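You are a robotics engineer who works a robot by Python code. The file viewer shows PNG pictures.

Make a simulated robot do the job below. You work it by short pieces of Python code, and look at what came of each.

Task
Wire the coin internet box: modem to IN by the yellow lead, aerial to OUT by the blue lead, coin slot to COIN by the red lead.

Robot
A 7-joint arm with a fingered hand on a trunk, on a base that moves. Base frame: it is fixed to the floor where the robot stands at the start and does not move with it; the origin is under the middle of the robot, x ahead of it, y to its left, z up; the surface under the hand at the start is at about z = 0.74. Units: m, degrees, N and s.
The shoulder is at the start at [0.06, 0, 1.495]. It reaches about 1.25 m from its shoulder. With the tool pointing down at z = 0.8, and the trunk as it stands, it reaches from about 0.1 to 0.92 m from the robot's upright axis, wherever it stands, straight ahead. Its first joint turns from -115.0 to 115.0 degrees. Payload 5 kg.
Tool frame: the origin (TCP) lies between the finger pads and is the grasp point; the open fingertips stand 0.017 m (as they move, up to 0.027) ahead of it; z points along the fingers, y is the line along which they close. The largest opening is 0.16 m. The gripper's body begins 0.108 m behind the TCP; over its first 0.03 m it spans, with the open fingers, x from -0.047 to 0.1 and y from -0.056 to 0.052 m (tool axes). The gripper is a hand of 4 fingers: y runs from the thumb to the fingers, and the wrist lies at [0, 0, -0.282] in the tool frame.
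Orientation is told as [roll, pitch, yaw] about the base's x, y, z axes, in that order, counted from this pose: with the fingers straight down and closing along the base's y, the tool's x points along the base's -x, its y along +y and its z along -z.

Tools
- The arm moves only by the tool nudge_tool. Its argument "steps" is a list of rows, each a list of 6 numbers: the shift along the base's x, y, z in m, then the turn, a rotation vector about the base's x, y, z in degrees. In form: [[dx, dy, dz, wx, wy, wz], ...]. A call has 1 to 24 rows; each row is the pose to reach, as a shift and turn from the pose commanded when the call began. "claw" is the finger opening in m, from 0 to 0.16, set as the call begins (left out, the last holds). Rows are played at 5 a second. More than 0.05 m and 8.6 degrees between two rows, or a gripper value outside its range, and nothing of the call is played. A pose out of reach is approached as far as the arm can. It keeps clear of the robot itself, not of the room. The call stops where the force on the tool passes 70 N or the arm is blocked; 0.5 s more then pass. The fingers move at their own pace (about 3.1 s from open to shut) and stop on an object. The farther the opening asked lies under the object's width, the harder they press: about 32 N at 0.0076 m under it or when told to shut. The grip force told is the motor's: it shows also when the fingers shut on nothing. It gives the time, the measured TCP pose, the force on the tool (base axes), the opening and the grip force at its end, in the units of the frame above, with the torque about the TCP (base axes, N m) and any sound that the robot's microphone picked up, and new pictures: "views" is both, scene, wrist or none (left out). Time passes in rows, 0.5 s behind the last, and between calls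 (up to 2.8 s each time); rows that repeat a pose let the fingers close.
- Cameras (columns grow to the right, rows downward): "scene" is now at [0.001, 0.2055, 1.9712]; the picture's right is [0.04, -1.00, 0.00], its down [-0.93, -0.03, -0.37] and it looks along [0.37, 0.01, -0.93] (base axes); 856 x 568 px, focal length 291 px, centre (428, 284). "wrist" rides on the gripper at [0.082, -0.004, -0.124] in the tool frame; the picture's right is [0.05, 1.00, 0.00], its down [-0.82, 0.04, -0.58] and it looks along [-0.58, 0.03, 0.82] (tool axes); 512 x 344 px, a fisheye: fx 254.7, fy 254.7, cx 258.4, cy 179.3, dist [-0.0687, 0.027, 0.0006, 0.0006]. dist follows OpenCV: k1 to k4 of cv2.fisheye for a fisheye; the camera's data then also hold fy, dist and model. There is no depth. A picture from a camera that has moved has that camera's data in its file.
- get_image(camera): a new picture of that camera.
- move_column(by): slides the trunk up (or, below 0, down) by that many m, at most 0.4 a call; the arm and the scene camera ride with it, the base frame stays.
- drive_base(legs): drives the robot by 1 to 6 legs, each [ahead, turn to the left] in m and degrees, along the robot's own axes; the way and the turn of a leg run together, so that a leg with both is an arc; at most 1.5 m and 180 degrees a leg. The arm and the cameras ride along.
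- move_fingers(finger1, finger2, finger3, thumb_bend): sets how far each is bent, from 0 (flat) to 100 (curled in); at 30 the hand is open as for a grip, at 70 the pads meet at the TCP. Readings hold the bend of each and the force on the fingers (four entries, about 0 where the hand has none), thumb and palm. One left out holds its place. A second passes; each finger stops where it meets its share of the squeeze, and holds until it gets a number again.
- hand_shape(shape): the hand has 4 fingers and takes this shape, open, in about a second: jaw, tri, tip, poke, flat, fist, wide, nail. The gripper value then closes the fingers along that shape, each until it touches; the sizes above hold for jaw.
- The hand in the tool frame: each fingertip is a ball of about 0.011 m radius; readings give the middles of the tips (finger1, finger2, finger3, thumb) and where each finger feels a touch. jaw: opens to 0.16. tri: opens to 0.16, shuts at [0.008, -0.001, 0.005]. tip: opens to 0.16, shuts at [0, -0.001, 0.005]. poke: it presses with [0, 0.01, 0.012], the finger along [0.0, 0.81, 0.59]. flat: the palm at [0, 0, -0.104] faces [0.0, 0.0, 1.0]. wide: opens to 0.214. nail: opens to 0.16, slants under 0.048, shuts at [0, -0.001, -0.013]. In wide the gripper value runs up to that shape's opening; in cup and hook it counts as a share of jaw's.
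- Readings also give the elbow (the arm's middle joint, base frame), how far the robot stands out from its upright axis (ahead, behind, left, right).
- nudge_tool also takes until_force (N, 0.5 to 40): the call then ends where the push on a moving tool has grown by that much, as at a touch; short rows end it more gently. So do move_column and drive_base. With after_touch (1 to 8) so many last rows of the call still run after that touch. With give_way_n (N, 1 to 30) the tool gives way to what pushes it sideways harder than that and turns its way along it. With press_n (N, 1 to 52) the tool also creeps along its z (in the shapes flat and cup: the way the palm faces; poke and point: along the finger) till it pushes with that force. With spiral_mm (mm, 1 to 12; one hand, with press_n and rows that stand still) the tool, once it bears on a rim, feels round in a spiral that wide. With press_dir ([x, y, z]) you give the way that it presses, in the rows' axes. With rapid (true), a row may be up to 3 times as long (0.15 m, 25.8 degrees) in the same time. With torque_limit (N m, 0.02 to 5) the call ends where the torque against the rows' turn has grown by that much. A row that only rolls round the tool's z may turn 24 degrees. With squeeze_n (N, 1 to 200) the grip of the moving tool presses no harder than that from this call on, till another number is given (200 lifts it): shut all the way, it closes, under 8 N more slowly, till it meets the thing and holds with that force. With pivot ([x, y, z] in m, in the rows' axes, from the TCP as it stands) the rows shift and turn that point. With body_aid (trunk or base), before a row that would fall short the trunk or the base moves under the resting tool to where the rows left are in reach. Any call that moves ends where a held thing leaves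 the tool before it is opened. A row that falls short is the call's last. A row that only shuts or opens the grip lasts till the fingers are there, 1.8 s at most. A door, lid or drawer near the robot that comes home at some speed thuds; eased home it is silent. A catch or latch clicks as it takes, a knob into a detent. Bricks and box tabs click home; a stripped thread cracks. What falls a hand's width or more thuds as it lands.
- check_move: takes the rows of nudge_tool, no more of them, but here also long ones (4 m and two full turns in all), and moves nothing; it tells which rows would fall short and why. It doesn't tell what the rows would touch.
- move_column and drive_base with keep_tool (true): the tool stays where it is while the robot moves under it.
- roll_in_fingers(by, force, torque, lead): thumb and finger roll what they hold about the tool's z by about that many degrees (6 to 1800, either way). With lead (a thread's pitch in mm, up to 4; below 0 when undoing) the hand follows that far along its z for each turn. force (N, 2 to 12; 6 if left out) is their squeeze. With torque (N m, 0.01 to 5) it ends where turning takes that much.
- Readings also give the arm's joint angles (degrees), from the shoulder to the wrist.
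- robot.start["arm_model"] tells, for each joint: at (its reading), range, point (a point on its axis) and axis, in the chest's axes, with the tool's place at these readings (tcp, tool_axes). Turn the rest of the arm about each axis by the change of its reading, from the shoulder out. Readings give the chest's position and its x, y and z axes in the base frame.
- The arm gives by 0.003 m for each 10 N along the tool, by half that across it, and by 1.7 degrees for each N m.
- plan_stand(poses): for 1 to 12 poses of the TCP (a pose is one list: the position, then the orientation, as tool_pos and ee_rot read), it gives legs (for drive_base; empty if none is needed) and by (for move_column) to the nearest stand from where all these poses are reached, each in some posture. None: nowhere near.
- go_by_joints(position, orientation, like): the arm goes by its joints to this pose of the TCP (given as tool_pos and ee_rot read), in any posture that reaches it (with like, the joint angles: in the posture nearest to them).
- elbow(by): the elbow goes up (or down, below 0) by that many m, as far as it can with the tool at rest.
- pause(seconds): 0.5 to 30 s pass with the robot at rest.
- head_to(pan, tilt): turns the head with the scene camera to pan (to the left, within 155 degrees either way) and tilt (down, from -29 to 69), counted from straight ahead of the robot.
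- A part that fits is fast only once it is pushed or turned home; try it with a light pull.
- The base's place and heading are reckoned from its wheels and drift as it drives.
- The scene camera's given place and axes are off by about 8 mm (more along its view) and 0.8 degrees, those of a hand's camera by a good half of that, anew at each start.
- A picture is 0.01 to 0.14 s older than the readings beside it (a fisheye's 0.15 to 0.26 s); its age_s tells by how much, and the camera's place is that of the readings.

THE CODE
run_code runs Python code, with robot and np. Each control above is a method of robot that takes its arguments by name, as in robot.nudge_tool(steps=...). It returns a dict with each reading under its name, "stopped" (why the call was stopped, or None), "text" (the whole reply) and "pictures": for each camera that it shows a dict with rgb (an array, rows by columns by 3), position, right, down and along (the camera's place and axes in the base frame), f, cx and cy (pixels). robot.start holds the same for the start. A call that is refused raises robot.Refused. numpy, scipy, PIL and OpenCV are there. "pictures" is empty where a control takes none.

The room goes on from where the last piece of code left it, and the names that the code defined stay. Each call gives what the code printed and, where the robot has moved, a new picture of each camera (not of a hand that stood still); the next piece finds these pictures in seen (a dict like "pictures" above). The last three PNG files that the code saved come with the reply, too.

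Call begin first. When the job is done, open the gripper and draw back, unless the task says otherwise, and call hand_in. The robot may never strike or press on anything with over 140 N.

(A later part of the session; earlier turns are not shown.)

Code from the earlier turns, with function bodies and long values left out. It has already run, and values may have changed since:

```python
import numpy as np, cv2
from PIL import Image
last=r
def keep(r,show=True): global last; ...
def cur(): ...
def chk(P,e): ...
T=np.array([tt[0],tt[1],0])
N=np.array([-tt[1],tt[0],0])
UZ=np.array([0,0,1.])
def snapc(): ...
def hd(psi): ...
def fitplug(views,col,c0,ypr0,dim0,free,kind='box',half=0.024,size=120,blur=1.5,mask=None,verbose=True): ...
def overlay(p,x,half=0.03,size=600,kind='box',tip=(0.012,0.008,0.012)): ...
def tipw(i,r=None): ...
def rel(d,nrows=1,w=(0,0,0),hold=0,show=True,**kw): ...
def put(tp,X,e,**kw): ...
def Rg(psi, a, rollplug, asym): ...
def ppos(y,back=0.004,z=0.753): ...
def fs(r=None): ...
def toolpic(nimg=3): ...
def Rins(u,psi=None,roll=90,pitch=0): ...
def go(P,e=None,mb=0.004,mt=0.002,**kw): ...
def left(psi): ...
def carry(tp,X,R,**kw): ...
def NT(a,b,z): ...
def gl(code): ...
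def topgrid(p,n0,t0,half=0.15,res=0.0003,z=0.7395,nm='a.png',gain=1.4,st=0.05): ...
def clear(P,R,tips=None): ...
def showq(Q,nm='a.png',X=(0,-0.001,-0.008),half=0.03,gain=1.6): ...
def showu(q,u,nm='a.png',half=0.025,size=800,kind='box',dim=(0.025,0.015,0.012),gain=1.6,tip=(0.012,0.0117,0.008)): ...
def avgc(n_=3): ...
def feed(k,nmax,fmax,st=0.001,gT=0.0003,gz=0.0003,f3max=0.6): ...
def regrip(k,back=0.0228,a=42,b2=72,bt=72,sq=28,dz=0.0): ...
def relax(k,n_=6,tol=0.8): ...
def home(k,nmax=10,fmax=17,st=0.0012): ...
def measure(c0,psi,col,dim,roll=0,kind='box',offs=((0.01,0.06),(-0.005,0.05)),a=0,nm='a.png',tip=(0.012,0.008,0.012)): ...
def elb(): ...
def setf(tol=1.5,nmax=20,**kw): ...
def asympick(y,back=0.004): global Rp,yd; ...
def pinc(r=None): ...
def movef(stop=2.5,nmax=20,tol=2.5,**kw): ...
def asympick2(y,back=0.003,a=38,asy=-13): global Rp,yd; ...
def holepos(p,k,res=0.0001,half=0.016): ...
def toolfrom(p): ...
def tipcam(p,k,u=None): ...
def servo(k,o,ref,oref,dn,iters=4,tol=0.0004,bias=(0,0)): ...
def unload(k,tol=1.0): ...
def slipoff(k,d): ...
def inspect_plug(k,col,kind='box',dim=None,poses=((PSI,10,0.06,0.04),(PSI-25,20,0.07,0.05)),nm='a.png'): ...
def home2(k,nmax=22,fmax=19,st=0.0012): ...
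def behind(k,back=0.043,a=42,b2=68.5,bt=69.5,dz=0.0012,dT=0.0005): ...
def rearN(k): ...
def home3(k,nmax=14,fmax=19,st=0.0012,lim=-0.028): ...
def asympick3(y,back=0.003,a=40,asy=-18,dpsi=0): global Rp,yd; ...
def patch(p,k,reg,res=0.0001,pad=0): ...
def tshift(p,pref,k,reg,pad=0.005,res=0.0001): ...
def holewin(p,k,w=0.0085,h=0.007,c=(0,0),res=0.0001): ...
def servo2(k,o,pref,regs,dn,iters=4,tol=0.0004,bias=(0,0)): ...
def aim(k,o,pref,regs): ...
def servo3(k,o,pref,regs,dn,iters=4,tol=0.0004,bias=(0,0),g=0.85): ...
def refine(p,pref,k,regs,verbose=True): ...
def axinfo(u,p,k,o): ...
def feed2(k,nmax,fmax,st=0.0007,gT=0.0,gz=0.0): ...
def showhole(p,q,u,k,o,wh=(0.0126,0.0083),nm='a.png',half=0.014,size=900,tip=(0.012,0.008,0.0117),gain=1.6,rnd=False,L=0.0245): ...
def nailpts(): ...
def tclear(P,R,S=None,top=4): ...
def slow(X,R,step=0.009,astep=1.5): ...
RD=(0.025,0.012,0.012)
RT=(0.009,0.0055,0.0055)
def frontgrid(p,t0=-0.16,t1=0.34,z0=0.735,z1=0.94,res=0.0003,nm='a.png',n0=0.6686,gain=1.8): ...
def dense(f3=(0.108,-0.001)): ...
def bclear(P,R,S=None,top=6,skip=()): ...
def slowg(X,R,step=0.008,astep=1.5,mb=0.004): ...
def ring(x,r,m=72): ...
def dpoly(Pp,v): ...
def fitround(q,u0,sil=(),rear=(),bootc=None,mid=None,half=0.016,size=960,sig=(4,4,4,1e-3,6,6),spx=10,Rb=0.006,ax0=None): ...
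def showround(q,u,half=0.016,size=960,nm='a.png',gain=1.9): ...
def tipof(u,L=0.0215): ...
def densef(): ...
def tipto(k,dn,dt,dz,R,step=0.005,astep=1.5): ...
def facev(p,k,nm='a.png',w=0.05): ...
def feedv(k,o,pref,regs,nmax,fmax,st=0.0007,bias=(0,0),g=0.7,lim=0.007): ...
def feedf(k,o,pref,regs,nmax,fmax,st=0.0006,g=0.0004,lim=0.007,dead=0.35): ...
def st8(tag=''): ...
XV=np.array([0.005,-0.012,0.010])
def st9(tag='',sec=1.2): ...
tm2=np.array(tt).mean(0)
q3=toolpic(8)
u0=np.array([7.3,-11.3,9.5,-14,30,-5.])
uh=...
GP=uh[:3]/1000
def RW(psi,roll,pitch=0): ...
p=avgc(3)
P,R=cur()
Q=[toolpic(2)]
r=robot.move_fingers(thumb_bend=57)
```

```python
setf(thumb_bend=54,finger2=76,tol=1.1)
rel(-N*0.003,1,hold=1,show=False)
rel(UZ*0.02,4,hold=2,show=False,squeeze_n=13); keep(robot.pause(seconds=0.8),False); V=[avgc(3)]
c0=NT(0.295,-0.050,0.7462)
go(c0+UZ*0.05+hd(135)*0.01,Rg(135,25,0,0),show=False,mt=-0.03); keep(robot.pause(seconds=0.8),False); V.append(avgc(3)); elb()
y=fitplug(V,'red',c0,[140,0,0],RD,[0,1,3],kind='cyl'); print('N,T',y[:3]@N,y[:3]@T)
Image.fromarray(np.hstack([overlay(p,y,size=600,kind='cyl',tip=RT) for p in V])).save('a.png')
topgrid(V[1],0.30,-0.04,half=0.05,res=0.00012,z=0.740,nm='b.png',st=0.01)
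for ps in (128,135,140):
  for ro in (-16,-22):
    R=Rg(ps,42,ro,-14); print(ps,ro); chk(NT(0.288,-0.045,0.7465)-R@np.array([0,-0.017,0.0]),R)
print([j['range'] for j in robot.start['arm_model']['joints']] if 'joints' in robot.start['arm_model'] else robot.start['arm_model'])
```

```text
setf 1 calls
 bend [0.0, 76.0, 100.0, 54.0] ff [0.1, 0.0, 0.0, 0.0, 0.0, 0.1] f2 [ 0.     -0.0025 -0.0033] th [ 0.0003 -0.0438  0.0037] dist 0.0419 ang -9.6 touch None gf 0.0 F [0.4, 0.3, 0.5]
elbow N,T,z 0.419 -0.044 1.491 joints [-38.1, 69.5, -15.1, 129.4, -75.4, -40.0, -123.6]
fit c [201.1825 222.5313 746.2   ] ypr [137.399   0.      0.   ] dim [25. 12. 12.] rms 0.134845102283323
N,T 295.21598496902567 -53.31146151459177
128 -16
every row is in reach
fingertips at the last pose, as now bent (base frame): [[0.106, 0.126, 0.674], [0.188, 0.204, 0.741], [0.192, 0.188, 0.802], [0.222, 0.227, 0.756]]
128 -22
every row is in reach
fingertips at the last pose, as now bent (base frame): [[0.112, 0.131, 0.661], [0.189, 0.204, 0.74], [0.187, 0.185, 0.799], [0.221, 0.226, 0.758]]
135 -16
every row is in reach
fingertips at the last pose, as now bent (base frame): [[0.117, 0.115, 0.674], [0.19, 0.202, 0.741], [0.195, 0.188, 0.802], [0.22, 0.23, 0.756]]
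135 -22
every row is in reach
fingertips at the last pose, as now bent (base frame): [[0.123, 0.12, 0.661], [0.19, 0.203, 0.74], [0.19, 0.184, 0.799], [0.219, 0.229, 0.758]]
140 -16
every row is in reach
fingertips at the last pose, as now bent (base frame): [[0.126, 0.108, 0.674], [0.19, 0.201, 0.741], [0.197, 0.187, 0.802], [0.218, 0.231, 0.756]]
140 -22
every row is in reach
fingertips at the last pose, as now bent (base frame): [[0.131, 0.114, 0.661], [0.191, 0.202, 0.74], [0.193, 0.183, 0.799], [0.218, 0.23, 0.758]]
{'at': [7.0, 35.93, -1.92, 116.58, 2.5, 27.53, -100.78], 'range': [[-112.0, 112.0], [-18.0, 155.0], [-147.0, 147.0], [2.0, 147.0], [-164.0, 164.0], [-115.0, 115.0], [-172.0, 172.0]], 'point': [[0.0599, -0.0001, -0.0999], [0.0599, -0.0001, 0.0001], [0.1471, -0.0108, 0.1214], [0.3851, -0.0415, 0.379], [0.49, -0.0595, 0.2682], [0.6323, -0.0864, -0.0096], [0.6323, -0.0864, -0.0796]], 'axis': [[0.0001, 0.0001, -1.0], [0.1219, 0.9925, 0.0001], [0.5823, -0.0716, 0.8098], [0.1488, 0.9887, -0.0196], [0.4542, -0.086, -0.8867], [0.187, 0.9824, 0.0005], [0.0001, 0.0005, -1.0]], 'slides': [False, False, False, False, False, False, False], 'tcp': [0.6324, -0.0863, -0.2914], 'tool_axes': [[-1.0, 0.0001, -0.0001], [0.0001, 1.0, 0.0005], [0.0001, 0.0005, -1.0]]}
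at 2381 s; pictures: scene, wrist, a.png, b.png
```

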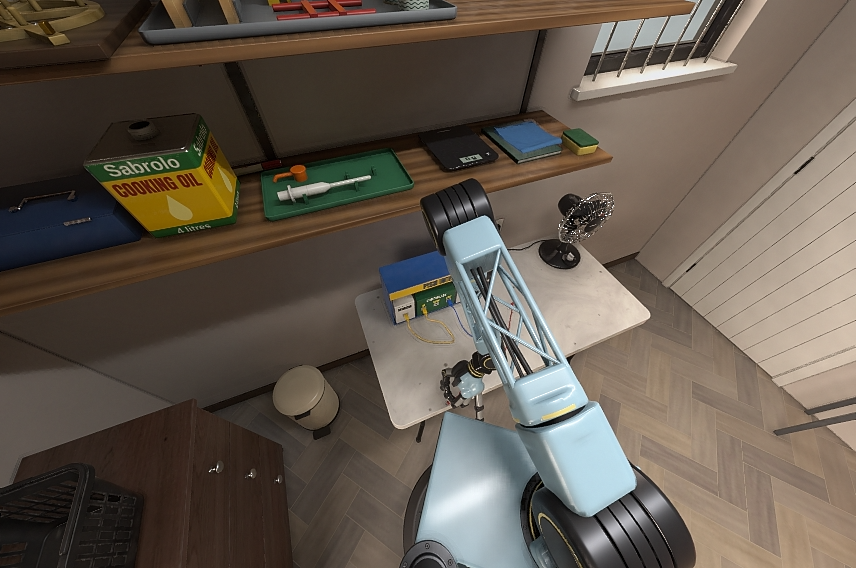

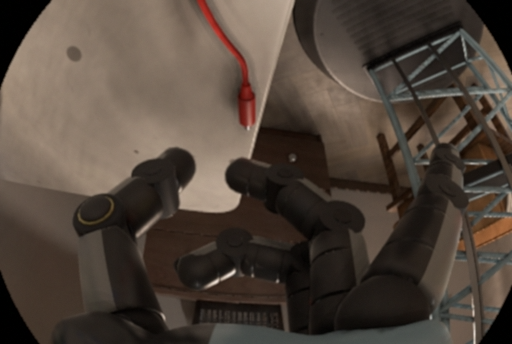

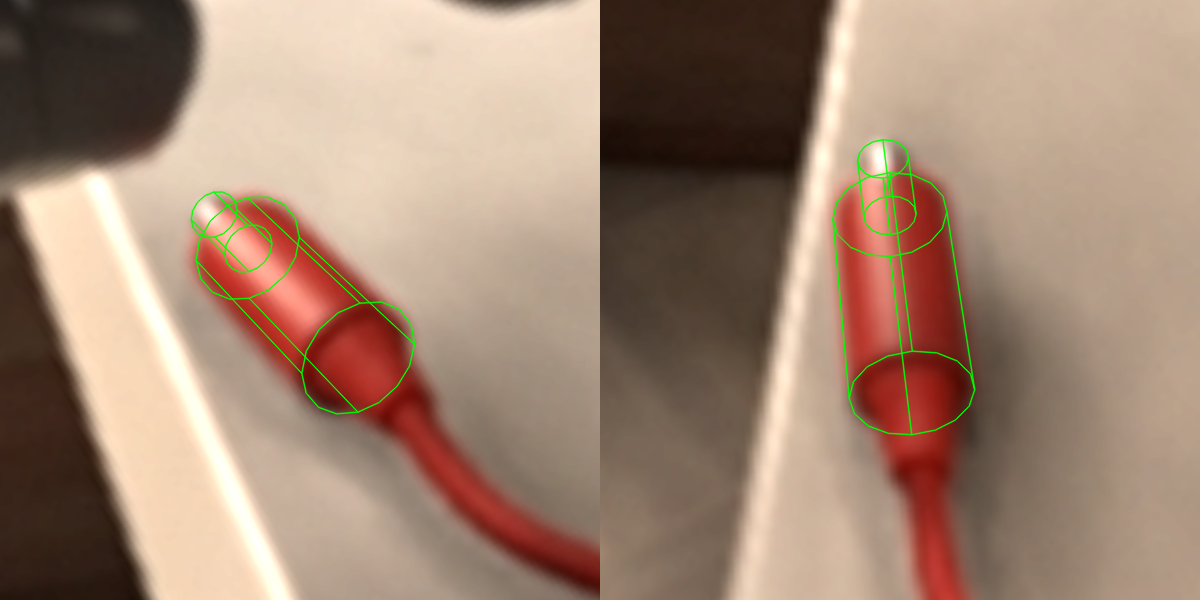

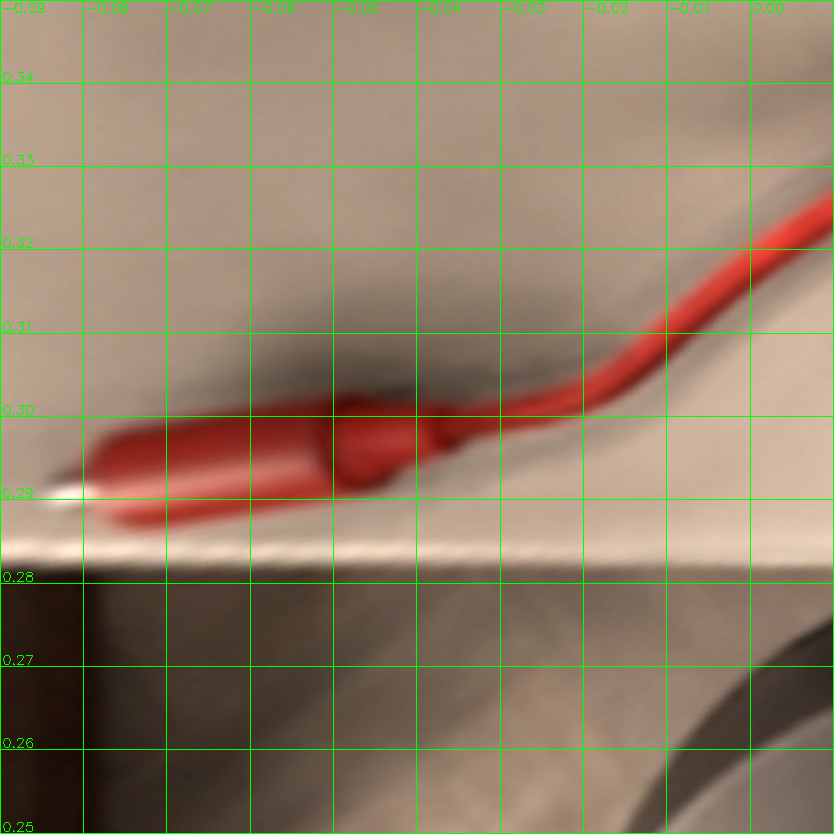

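```python
setf(thumb_bend=50,finger2=76,tol=1.1); keep(robot.pause(seconds=0.6),False); fs()
TH=np.array(last['fingertips'][3]); TH[0]=0; F2=np.array([0,-0.002,-0.0033])
Rq=Rg(133,42,-20,-14); Xp=ppos(y,0.005,z=0.7462)
Xt=Xp-left(133)*0.0185; Xt[2]=0.7525
Pq=Xt-Rq@TH; print('f2',(Pq+Rq@F2)@N,(Pq+Rq@F2)[2],'nail depth',-(Rq@[0.0072,-0.006,0.0145])[2])
put(TH,Xt+UZ*0.04,Rq,show=False,mt=-0.05); elb(); put(TH,Xt+UZ*0.012,Rq,show=False,step=0.006,mt=-0.05)
r=put(TH,Xt+UZ*0.003,Rq,step=0.003,until_force=2,show=False,mt=-0.06); print(r['stopped']); fs(); elb()
def where(): print('  f2,th N,T,z',[(round(float(tipw(i)@N),4),round(float(tipw(i)@T),4),round(float(tipw(i)[2]),4)) for i in (1,3)])
where()
for i in range(8):
    if max(last['finger forces'])>0.3 or tipw(3)[2]<0.7522: break
    rel([0,0,-0.0007],hold=1,show=False)
fs(); where()
showq([toolpic(2)],X=(0,-0.025,0.003),half=0.035)
```

```text
setf 1 calls
 bend [0.0, 76.0, 100.0, 50.0] ff [0.0, 0.0, 0.1, 0.0, 0.0, 0.0] f2 [ 0.     -0.0025 -0.0033] th [ 0.0002 -0.0517  0.0041] dist 0.0498 ang -8.6 touch None gf 0.1 F [0.1, -0.2, 0.4]
 bend [0.0, 76.0, 100.0, 50.0] ff [0.0, 0.1, 0.0, 0.0, 0.0, 0.0] f2 [ 0.     -0.0025 -0.0033] th [ 0.0002 -0.0517  0.0041] dist 0.0498 ang -8.6 touch None gf 0.1 F [-0.5, 0.8, -0.6]
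f2 0.2686127219253984 0.7320120006148028 nail depth 0.010147598725178812
elbow N,T,z 0.399 0.138 1.329 joints [-16.9, 88.2, -13.5, 127.0, -69.6, -75.6, -162.4]
None
 bend [0.0, 76.0, 100.0, 50.0] ff [0.0, 0.0, 0.0, 0.0, 0.1, 0.1] f2 [ 0.     -0.0025 -0.0033] th [ 0.0002 -0.0517  0.0041] dist 0.0498 ang -8.6 touch None gf 0.0 F [-0.4, -0.9, -0.9]
elbow N,T,z 0.395 0.141 1.294 joints [-16.1, 92.2, -12.8, 122.3, -69.6, -75.3, -161.7]
  f2,th N,T,z [(0.2685, -0.048, 0.7364), (0.314, -0.049, 0.7566)]
 bend [0.0, 76.0, 100.0, 50.0] ff [0.0, 0.0, 0.0, 0.1, 0.3, 0.1] f2 [ 0.     -0.0025 -0.0033] th [ 0.0002 -0.0517  0.0041] dist 0.0498 ang -8.6 touch [None, None, None, [0.0086, -0.0465, 0.0112]] gf 0.0 F [1.0, 0.1, -0.7]
  f2,th N,T,z [(0.2675, -0.0489, 0.7311), (0.313, -0.0498, 0.7513)]
at 2390 s; pictures: scene, wrist, a.png
```

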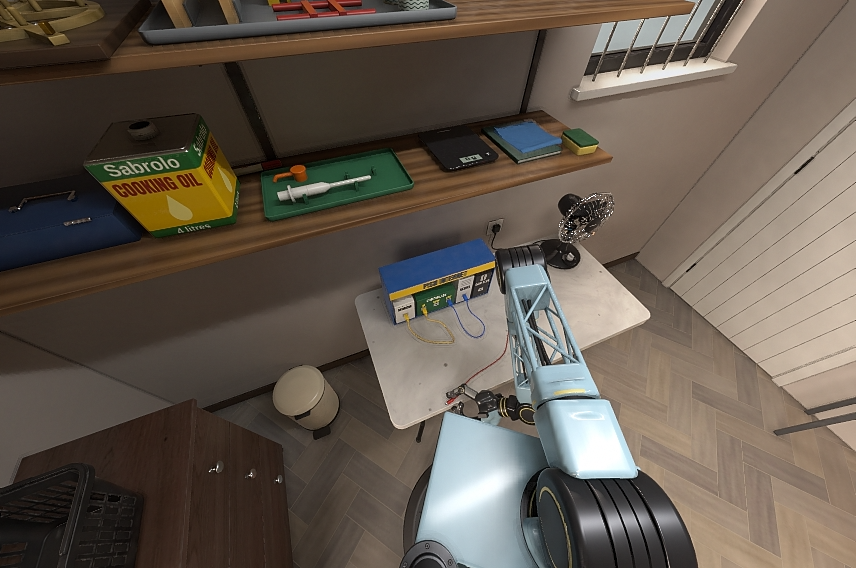

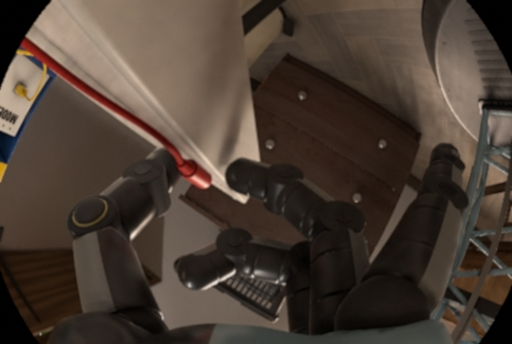

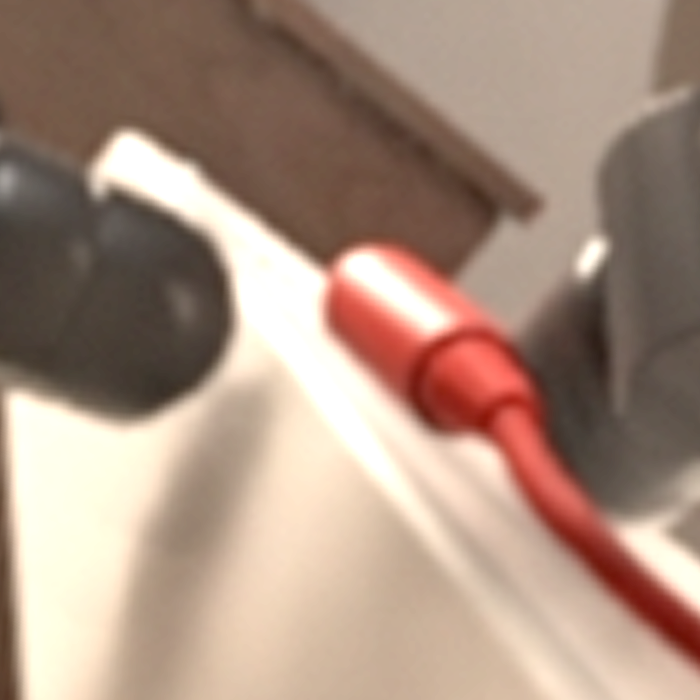

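```python
def track(nm=None):
    global y
    keep(robot.pause(seconds=0.6),False); p=avgc(2); y=fitplug([p],'red',y[:3]/1000,[y[3],0,0],RD,[0,1,3],kind='cyl',verbose=False)
    print('  plug N,T,heading',round(y[:3]@N,1),round(y[:3]@T,1),round(y[3],1),'pinch pt N',round(ppos(y,0.005)@N*1000,1),'ff',last['finger forces']); where(); return p
rel([0,0,0.0008],hold=1,show=False)
ims=[]
p=track(); ims.append(overlay(p,y,size=600,kind='cyl',tip=RT))
for i in range(4):
    rel(-N*0.0014,2,hold=1,show=False); p=track()
    if i in (1,3): ims.append(overlay(p,y,size=600,kind='cyl',tip=RT))
    if last['finger forces'][4]>0.8: break
Image.fromarray(np.hstack(ims)).save('a.png')
```

```text
plug N,T,heading 312.2 -98.0 160.9 pinch pt N 315.0 ff [0.0, 0.1, 0.0, 0.0, 0.0, 0.1]
  f2,th N,T,z [(0.268, -0.047, 0.7316), (0.3134, -0.0479, 0.7518)]
  plug N,T,heading 301.5 -68.1 150.4 pinch pt N 303.4 ff [0.1, 0.0, 0.1, 0.0, 0.0, 0.0]
  f2,th N,T,z [(0.2679, -0.0479, 0.7325), (0.3134, -0.0489, 0.7527)]
  plug N,T,heading 296.5 -61.0 144.9 pinch pt N 298.0 ff [0.0, 0.0, 0.1, 0.0, 0.1, 0.0]
  f2,th N,T,z [(0.2655, -0.0465, 0.732), (0.311, -0.0474, 0.7522)]
  plug N,T,heading 300.7 -74.4 160.2 pinch pt N 303.4 ff [0.1, 0.0, 0.0, 0.1, 0.2, 0.0]
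  f2,th N,T,z [(0.2642, -0.0484, 0.7316), (0.3097, -0.0493, 0.7518)]
  plug N,T,heading 290.7 -54.9 142.1 pinch pt N 291.9 ff [0.0, 0.0, 0.0, 0.0, 0.2, 0.1]
  f2,th N,T,z [(0.2633, -0.0469, 0.7317), (0.3088, -0.0478, 0.7519)]
at 2396 s; pictures: scene, wrist, a.png
```

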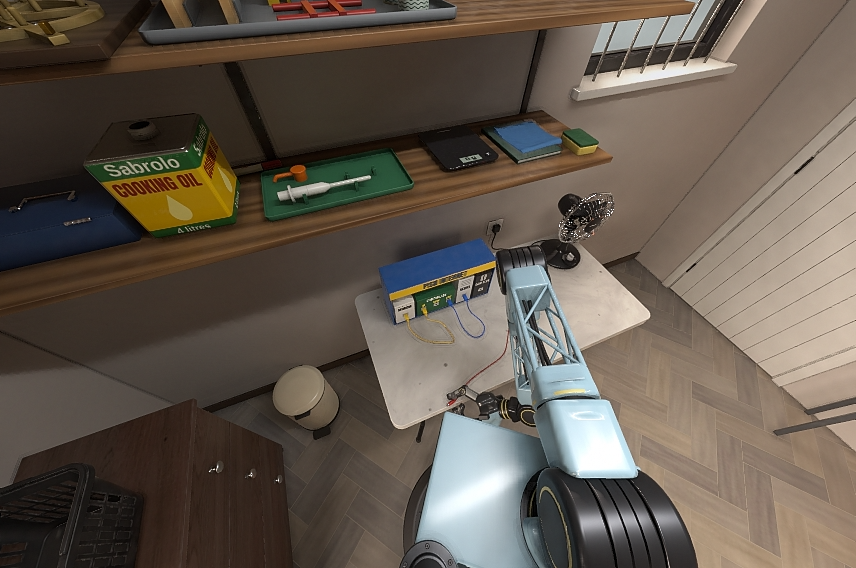

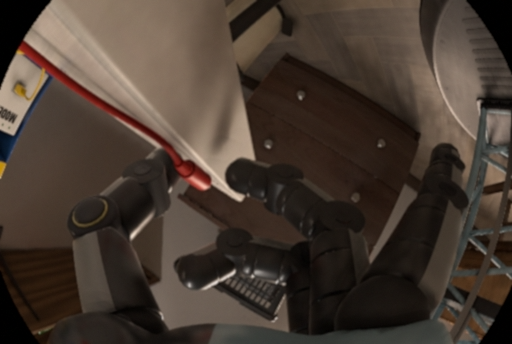

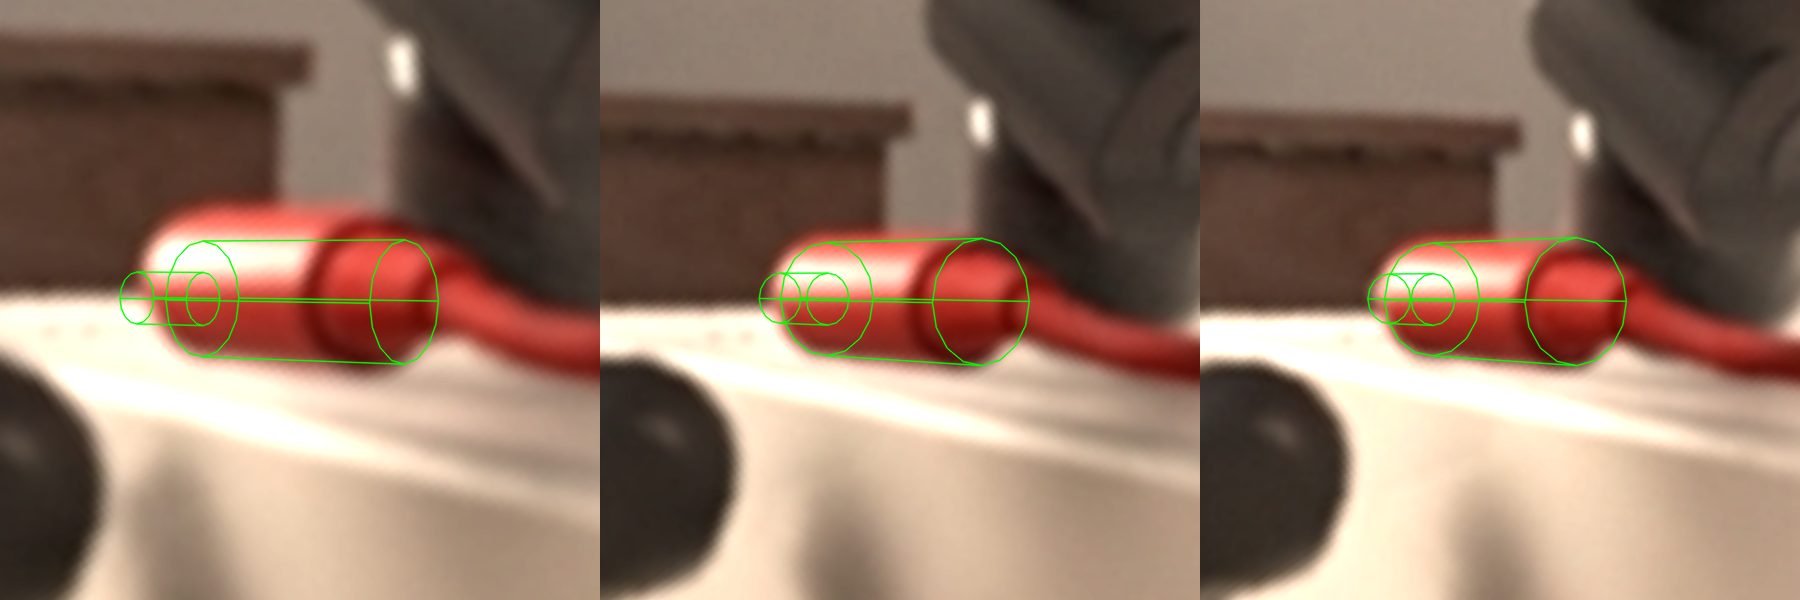

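```python
def track(Tc=-0.0533):
    global y
    keep(robot.pause(seconds=0.6),False); p=avgc(2); n0=tipw(3)@N-0.0165; psi=y[3]
    for it in range(2):
        y=fitplug([p],'red',NT(n0,Tc,0.7462),[psi,0,0],RD,[0,2,3],kind='cyl',verbose=False); psi=y[3]
        c=y[:3]/1000; d=c-np.array(p['position']); c=c+d*((Tc-c@T)/(d@T)); n0=c@N
    yy=y.copy(); y[:3]=c*1000
    print('  plug N,T,z,heading',round(y[:3]@N,1),round(y[:3]@T,1),round(y[2],1),round(y[3],1),'pinch pt N',round(ppos(y,0.005)@N*1000,1),'ff',last['finger forces']); where(); return p
y[3]=141
ims=[]; p=track(); ims.append(overlay(p,y,size=600,kind='cyl',tip=RT))
rel(T*0.005+N*0.001,3,hold=1,show=False); p=track()
for i in range(3):
    rel(-N*0.0013,2,hold=1,show=False); p=track()
    if i in (0,2): ims.append(overlay(p,y,size=600,kind='cyl',tip=RT))
    if last['finger forces'][4]>0.8 or ppos(y,0.005)@N<0.2892: break
Image.fromarray(np.hstack(ims)).save('a.png')
```

```text
plug N,T,z,heading 290.0 -53.3 746.4 141.1 pinch pt N 291.2 ff [0.0, 0.0, 0.1, 0.1, 0.2, 0.0]
  f2,th N,T,z [(0.2633, -0.0469, 0.7317), (0.3088, -0.0478, 0.7519)]
  plug N,T,z,heading 290.0 -53.3 746.8 141.5 pinch pt N 291.2 ff [0.0, 0.0, 0.0, 0.1, 0.0, 0.0]
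  f2,th N,T,z [(0.2637, -0.0431, 0.7315), (0.3092, -0.044, 0.7517)]
  plug N,T,z,heading 288.7 -53.3 746.8 140.1 pinch pt N 289.8 ff [0.0, 0.1, 0.1, 0.0, 0.2, 0.0]
  f2,th N,T,z [(0.2636, -0.0432, 0.7324), (0.3091, -0.0441, 0.7526)]
  plug N,T,z,heading 286.8 -53.3 747.4 140.5 pinch pt N 288.0 ff [0.0, 0.0, 0.0, 0.1, 0.0, 0.0]
  f2,th N,T,z [(0.2616, -0.0423, 0.7322), (0.3071, -0.0433, 0.7524)]
at 2401 s; pictures: scene, wrist, a.png
```

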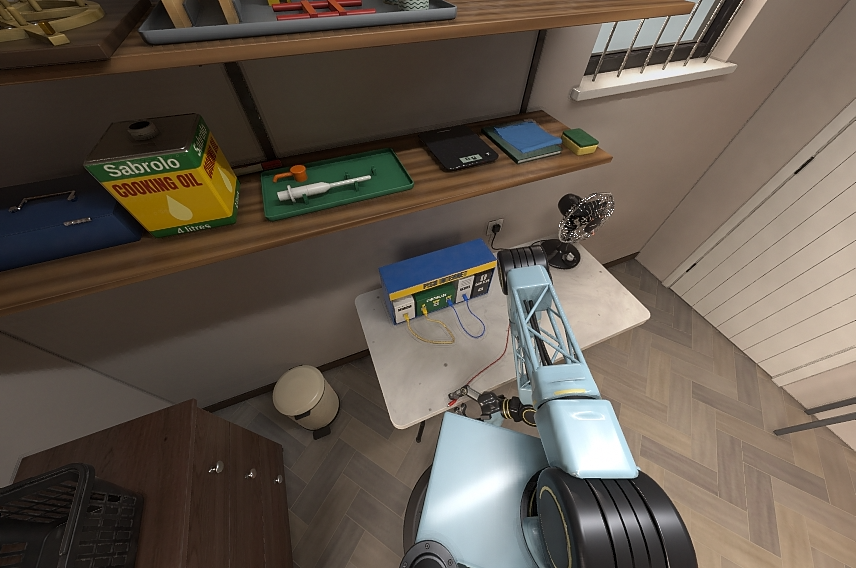

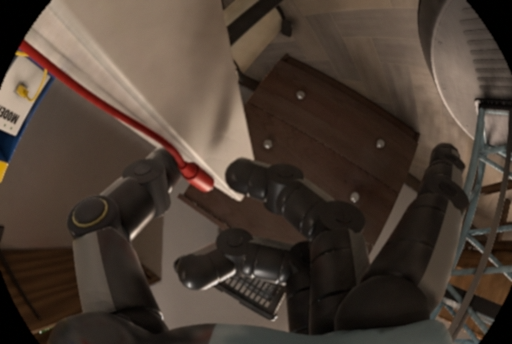

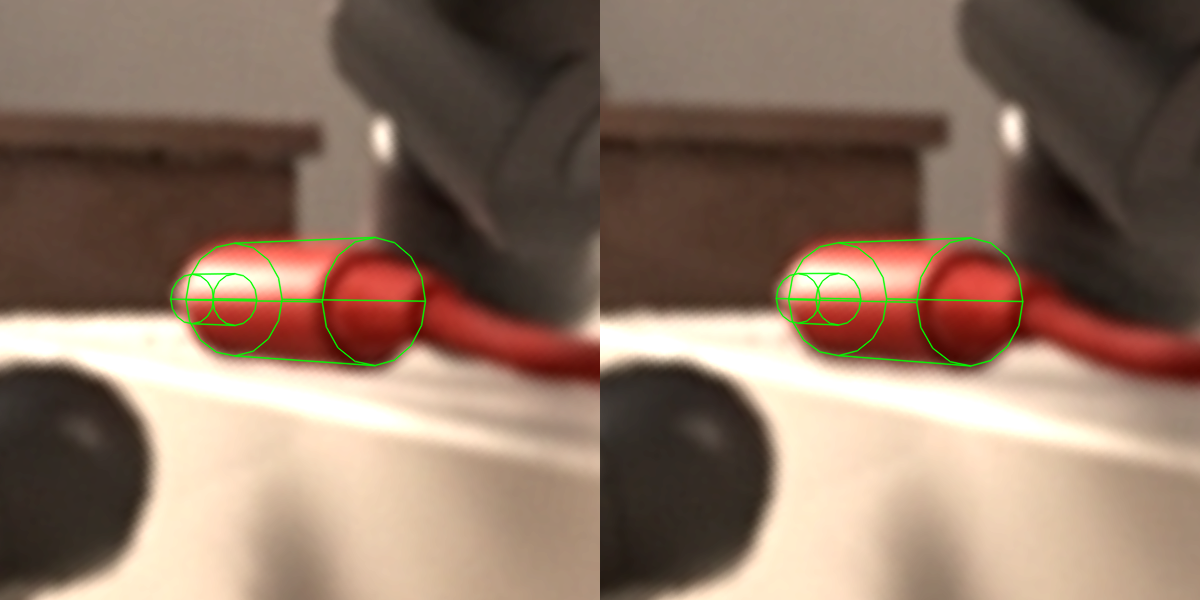

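```python
Rq=Rg(138,42,-16,-14); Xp=ppos(y,0.0055,z=0.7462); print(Xp@N,Xp@T)
Xf=Xp+left(138)*0.0170; Xf[2]=0.7435
rel(N*0.002+UZ*0.003,2,hold=1,show=False)
r=put(F2,Xf+left(138)*0.005+UZ*0.001,Rq,step=0.003,astep=1.5,show=False,mt=-0.08); print(r['stopped']); fs(); elb(); p=track(); Q=[toolpic(2)]
r=put(F2,Xf+left(138)*0.0015,Rq,step=0.001,show=False,mt=-0.08); fs(); keep(robot.pause(seconds=0.6),False); where(); Q.append(toolpic(2))
showq(Q,X=(0,-0.018,0.002),half=0.03)
```

```text
0.28806202114062074 -0.04793879990271547
None
 bend [0.0, 76.0, 100.0, 50.0] ff [0.0, 0.0, 0.0, 0.1, 0.1, 0.0] f2 [ 0.     -0.0025 -0.0033] th [ 0.0002 -0.0517  0.0041] dist 0.0498 ang -8.6 touch None gf 0.1 F [-0.2, 0.2, 0.5]
elbow N,T,z 0.408 0.121 1.319 joints [-19.2, 89.1, -14.9, 122.3, -74.1, -71.5, -156.1]
  plug N,T,z,heading 289.8 -53.3 746.2 136.3 pinch pt N 290.6 ff [0.1, 0.1, 0.1, 0.1, 0.0, 0.0]
  f2,th N,T,z [(0.2673, -0.0436, 0.7437), (0.3139, -0.0487, 0.7603)]
 bend [0.0, 76.0, 100.0, 50.0] ff [0.0, 0.1, 0.0, 0.1, 0.0, 0.1] f2 [ 0.     -0.0025 -0.0033] th [ 0.0002 -0.0517  0.0041] dist 0.0498 ang -8.6 touch None gf 0.0 F [-0.3, 1.0, 0.8]
  f2,th N,T,z [(0.2714, -0.0445, 0.744), (0.3179, -0.0498, 0.761)]
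at 2405 s; pictures: scene, wrist, a.png
```

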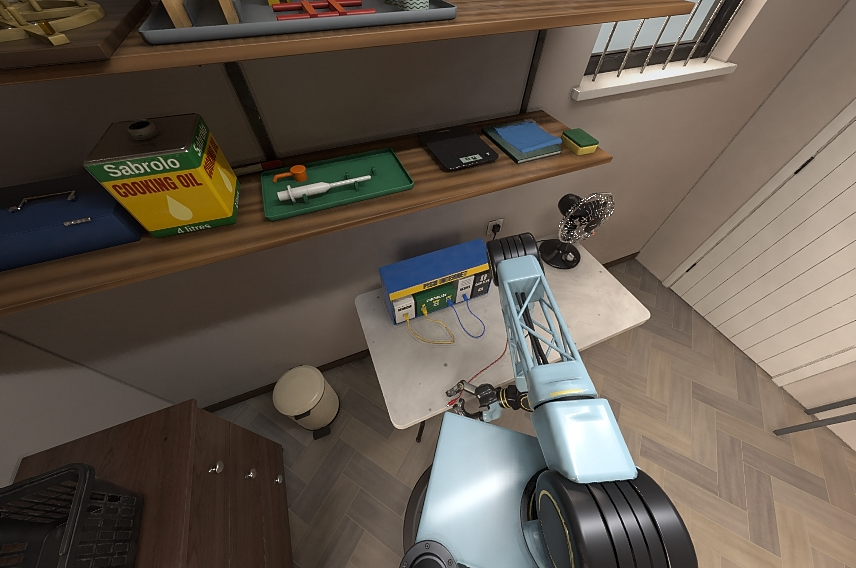

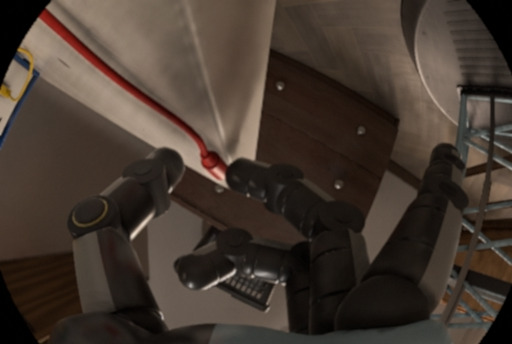

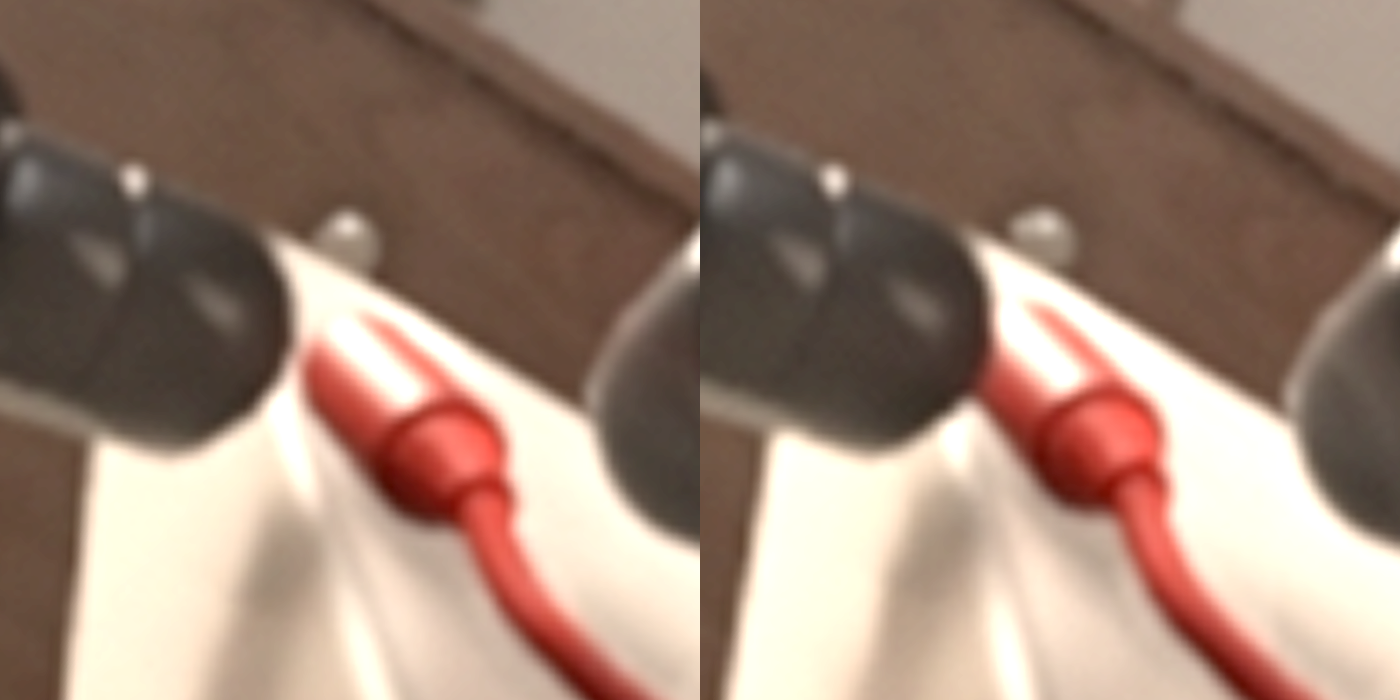

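```python
for i in range(3):
    rel(N*0.0006,1,hold=2,show=False); fs(); where()
    if last['finger forces'][1]>0.25 or tipw(1)@N>0.2728: break
if last['finger forces'][1]>0.25: rel(-N*0.0007,1,hold=2,show=False); fs()
setf(thumb_bend=55,tol=1.1); keep(robot.pause(seconds=0.6),False); where()
p=track(); Image.fromarray(overlay(p,y,size=700,kind='cyl',tip=RT)).save('b.png')
showq([toolpic(2)],X=(0,-0.018,0.002),half=0.03)
```

```text
bend [0.0, 76.0, 100.0, 50.0] ff [0.0, 0.0, 0.0, 0.0, 0.0, 0.0] f2 [ 0.     -0.0025 -0.0033] th [ 0.0002 -0.0517  0.0041] dist 0.0498 ang -8.6 touch None gf 0.1 F [-0.2, -0.5, 0.3]
  f2,th N,T,z [(0.2703, -0.0443, 0.7453), (0.3167, -0.0497, 0.7623)]
 bend [0.0, 76.0, 100.0, 50.0] ff [0.0, 0.0, 0.1, 0.0, 0.1, 0.0] f2 [ 0.     -0.0025 -0.0033] th [ 0.0002 -0.0517  0.0041] dist 0.0498 ang -8.6 touch None gf 0.1 F [-1.1, -0.2, -0.2]
  f2,th N,T,z [(0.2703, -0.0443, 0.7453), (0.3167, -0.0497, 0.7623)]
 bend [0.0, 76.0, 100.0, 50.0] ff [0.1, 0.0, 0.0, 0.1, 0.0, 0.1] f2 [ 0.     -0.0025 -0.0033] th [ 0.0002 -0.0517  0.0041] dist 0.0498 ang -8.6 touch None gf 0.1 F [0.4, -0.2, 0.1]
  f2,th N,T,z [(0.2732, -0.0439, 0.7458), (0.3196, -0.0492, 0.7628)]
setf 1 calls
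 bend [0.0, 76.0, 100.0, 55.0] ff [0.0, 0.0, 0.0, 0.0, 0.0, 0.1] f2 [ 0.     -0.0025 -0.0033] th [ 0.0005 -0.0427  0.0039] dist 0.0408 ang -10.2 touch None gf 0.1 F [-0.5, 0.5, -0.9]
  f2,th N,T,z [(0.2731, -0.0438, 0.7458), (0.3115, -0.0487, 0.7587)]
  plug N,T,z,heading 291.1 -53.3 745.6 135.4 pinch pt N 291.8 ff [0.0, 0.0, 0.0, 0.0, 0.0, 0.1]
  f2,th N,T,z [(0.2732, -0.0439, 0.7458), (0.3116, -0.0488, 0.7587)]
at 2409 s; pictures: scene, wrist, b.png, a.png
```

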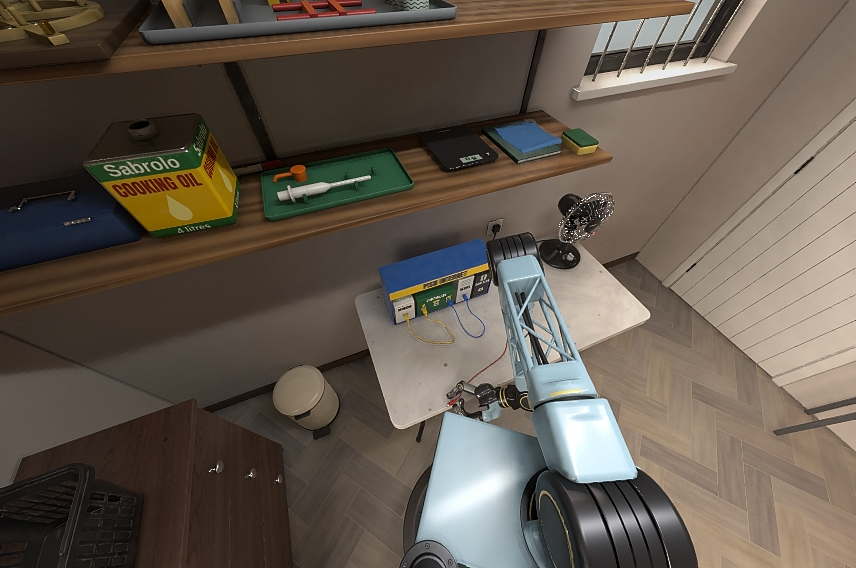

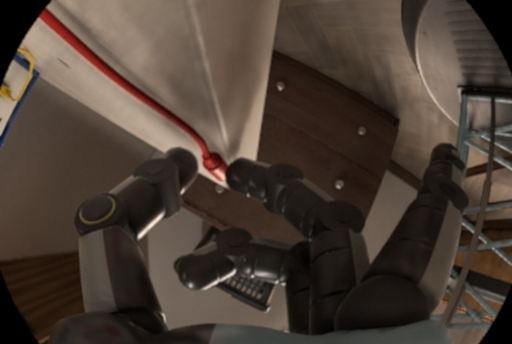

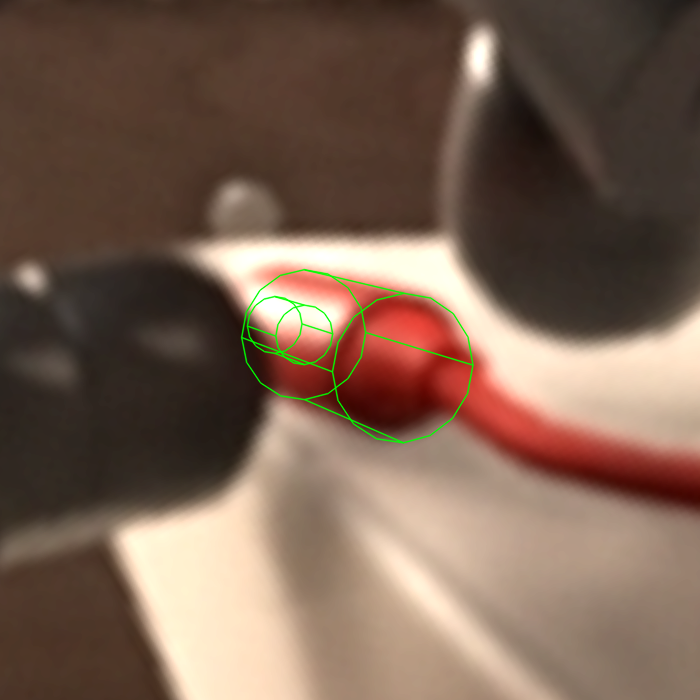

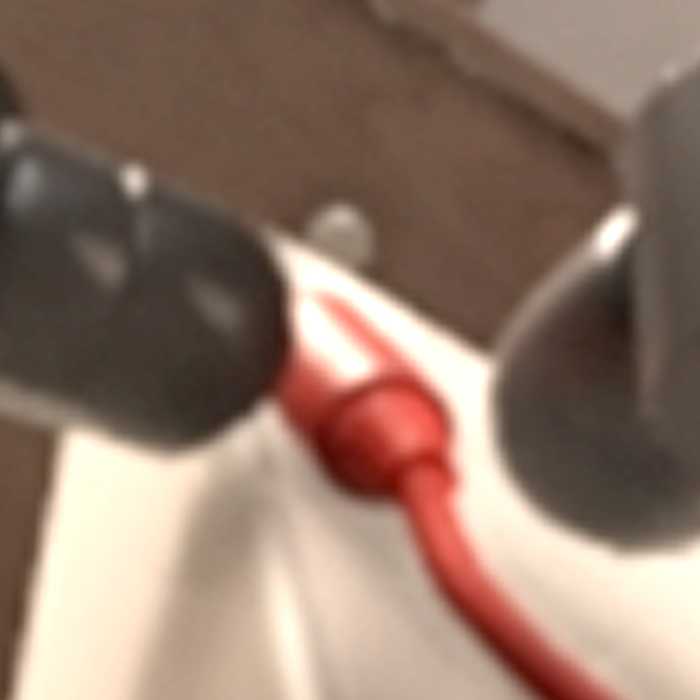

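```python
V=[avgc(3)]; Pl,Rl=cur()
rel(-N*0.002+UZ*0.002,1,hold=1,show=False); rel(UZ*0.04,5,hold=1,show=False); keep(robot.pause(seconds=0.8),False); V.append(avgc(3))
y=fitplug(V[1:],'red',NT(0.291,-0.0533,0.7462),[136,0,0],RD,[0,1,3],kind='cyl'); print('N,T',y[:3]@N,y[:3]@T)
y2=fitplug(V,'red',NT(0.291,-0.0533,0.7462),[136,0,0],RD,[0,1,2,3],kind='cyl'); print('N,T',y2[:3]@N,y2[:3]@T)
Image.fromarray(np.hstack([overlay(p,y,size=600,kind='cyl',tip=RT) for p in V])).save('a.png')
topgrid(V[1],0.30,-0.04,half=0.04,res=0.0001,z=0.740,nm='b.png',st=0.01,gain=1.1)
```

```text
fit c [197.5706 217.007  746.2   ] ypr [137.3858   0.       0.    ] dim [25. 12. 12.] rms 0.15153262894889433
N,T 288.9818613076702 -51.14360168996284
fit c [197.9425 217.1595 746.0507] ypr [137.288   0.      0.   ] dim [25. 12. 12.] rms 0.2185509928675581
N,T 289.36946791322407 -51.037211437772186
at 2413 s; pictures: scene, wrist, a.png, b.png
```

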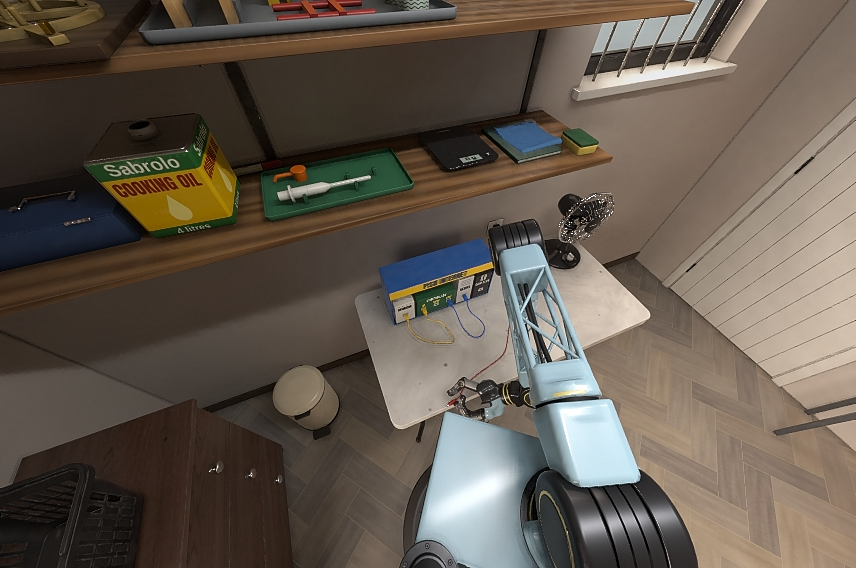

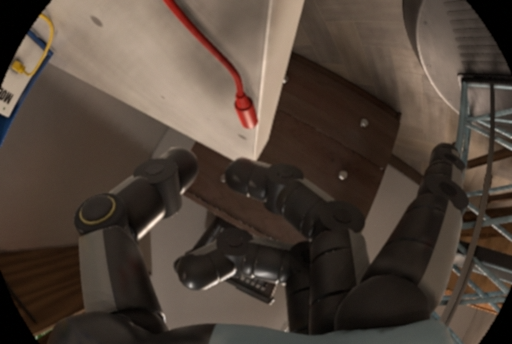

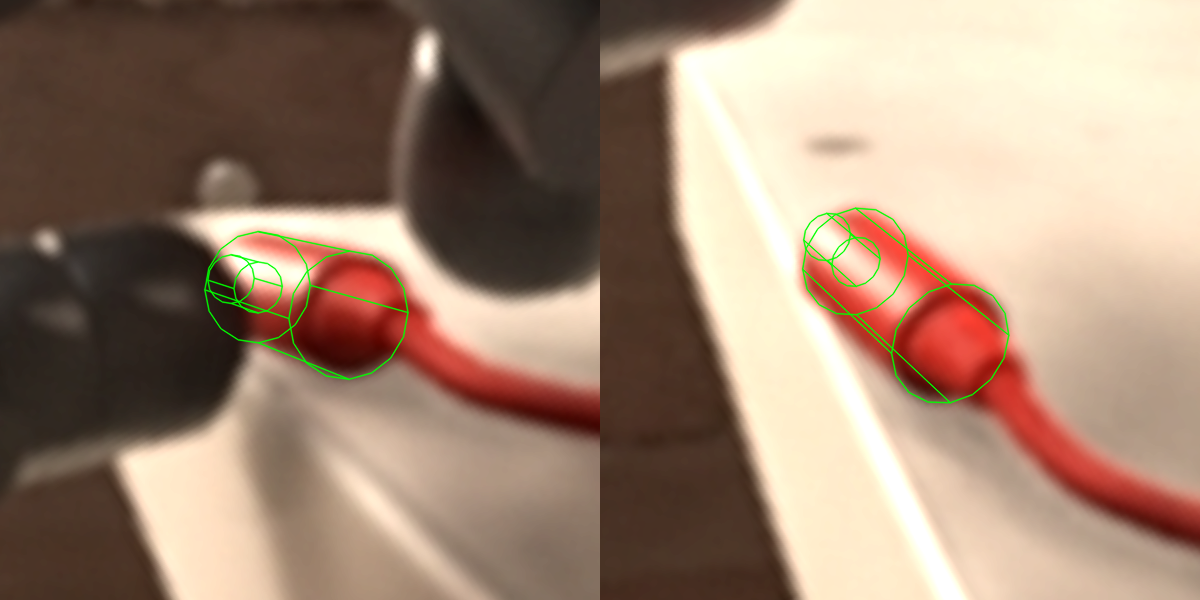

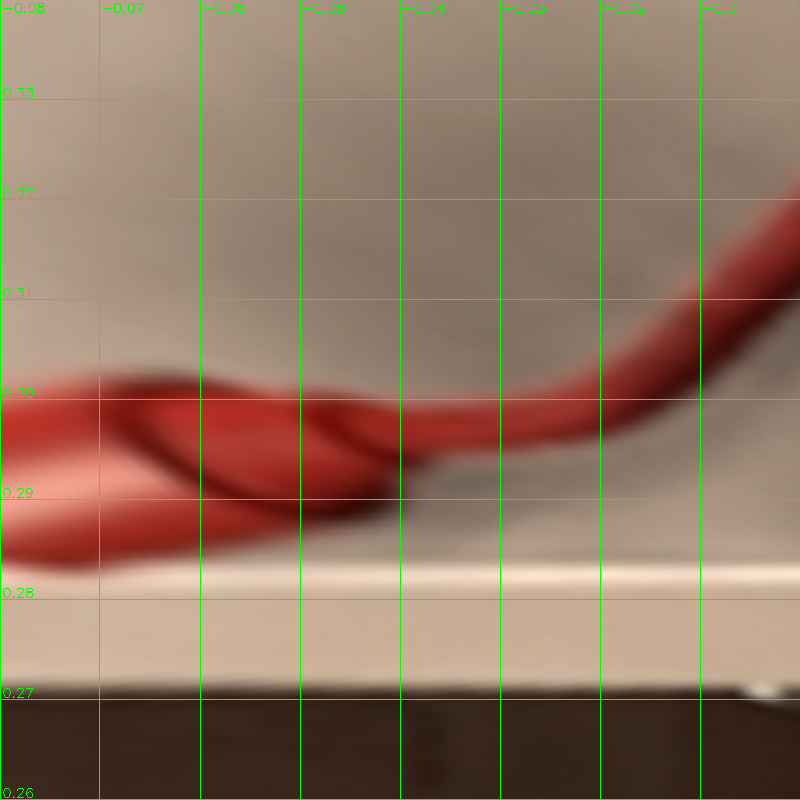

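```python
y=(y+y2)/2
Rq=Rg(137,42,-16,-14); Xp=ppos(y,0.0065,z=0.7462); Xf=Xp+left(137)*0.0178; Xf[2]=0.7440; print(Xf@N,Xf@T)
put(F2,Xf+left(137)*0.002+UZ*0.012,Rq,step=0.006,show=False,mt=-0.08)
put(F2,Xf+left(137)*0.002,Rq,step=0.002,show=False,mt=-0.08); keep(robot.pause(seconds=0.6),False); fs(); where()
for i in range(5):
    e=Xf-tipw(1); 
    if np.linalg.norm(e)<0.0008 or last['finger forces'][1]>0.25: break
    rel(np.clip(e*0.8,-0.001,0.001),1,hold=3,show=False); print(last['finger forces']); where()
Q=[toolpic(2)]; showq(Q,X=(0,-0.018,0.002),half=0.03)
```

```text
0.27270619572595517 -0.041790631609287206
 bend [0.0, 76.0, 100.0, 55.0] ff [0.1, 0.0, 0.0, 0.0, 0.0, 0.0] f2 [ 0.     -0.0025 -0.0033] th [ 0.0005 -0.0427  0.0039] dist 0.0408 ang -10.2 touch None gf 0.1 F [0.4, 0.1, -0.3]
  f2,th N,T,z [(0.2717, -0.0406, 0.7439), (0.3103, -0.0446, 0.7567)]
[0.0, 0.1, 0.1, 0.0, 0.0, 0.1]
  f2,th N,T,z [(0.2717, -0.0428, 0.7447), (0.3103, -0.0468, 0.7575)]
[0.0, 0.2, 0.0, 0.0, 0.0, 0.0]
  f2,th N,T,z [(0.2721, -0.0407, 0.744), (0.3107, -0.0447, 0.7568)]
[0.0, 1.6, 0.0, 0.0, 0.0, 0.1]
  f2,th N,T,z [(0.2722, -0.0444, 0.7427), (0.3111, -0.0473, 0.756)]
at 2420 s; pictures: scene, wrist, a.png
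```

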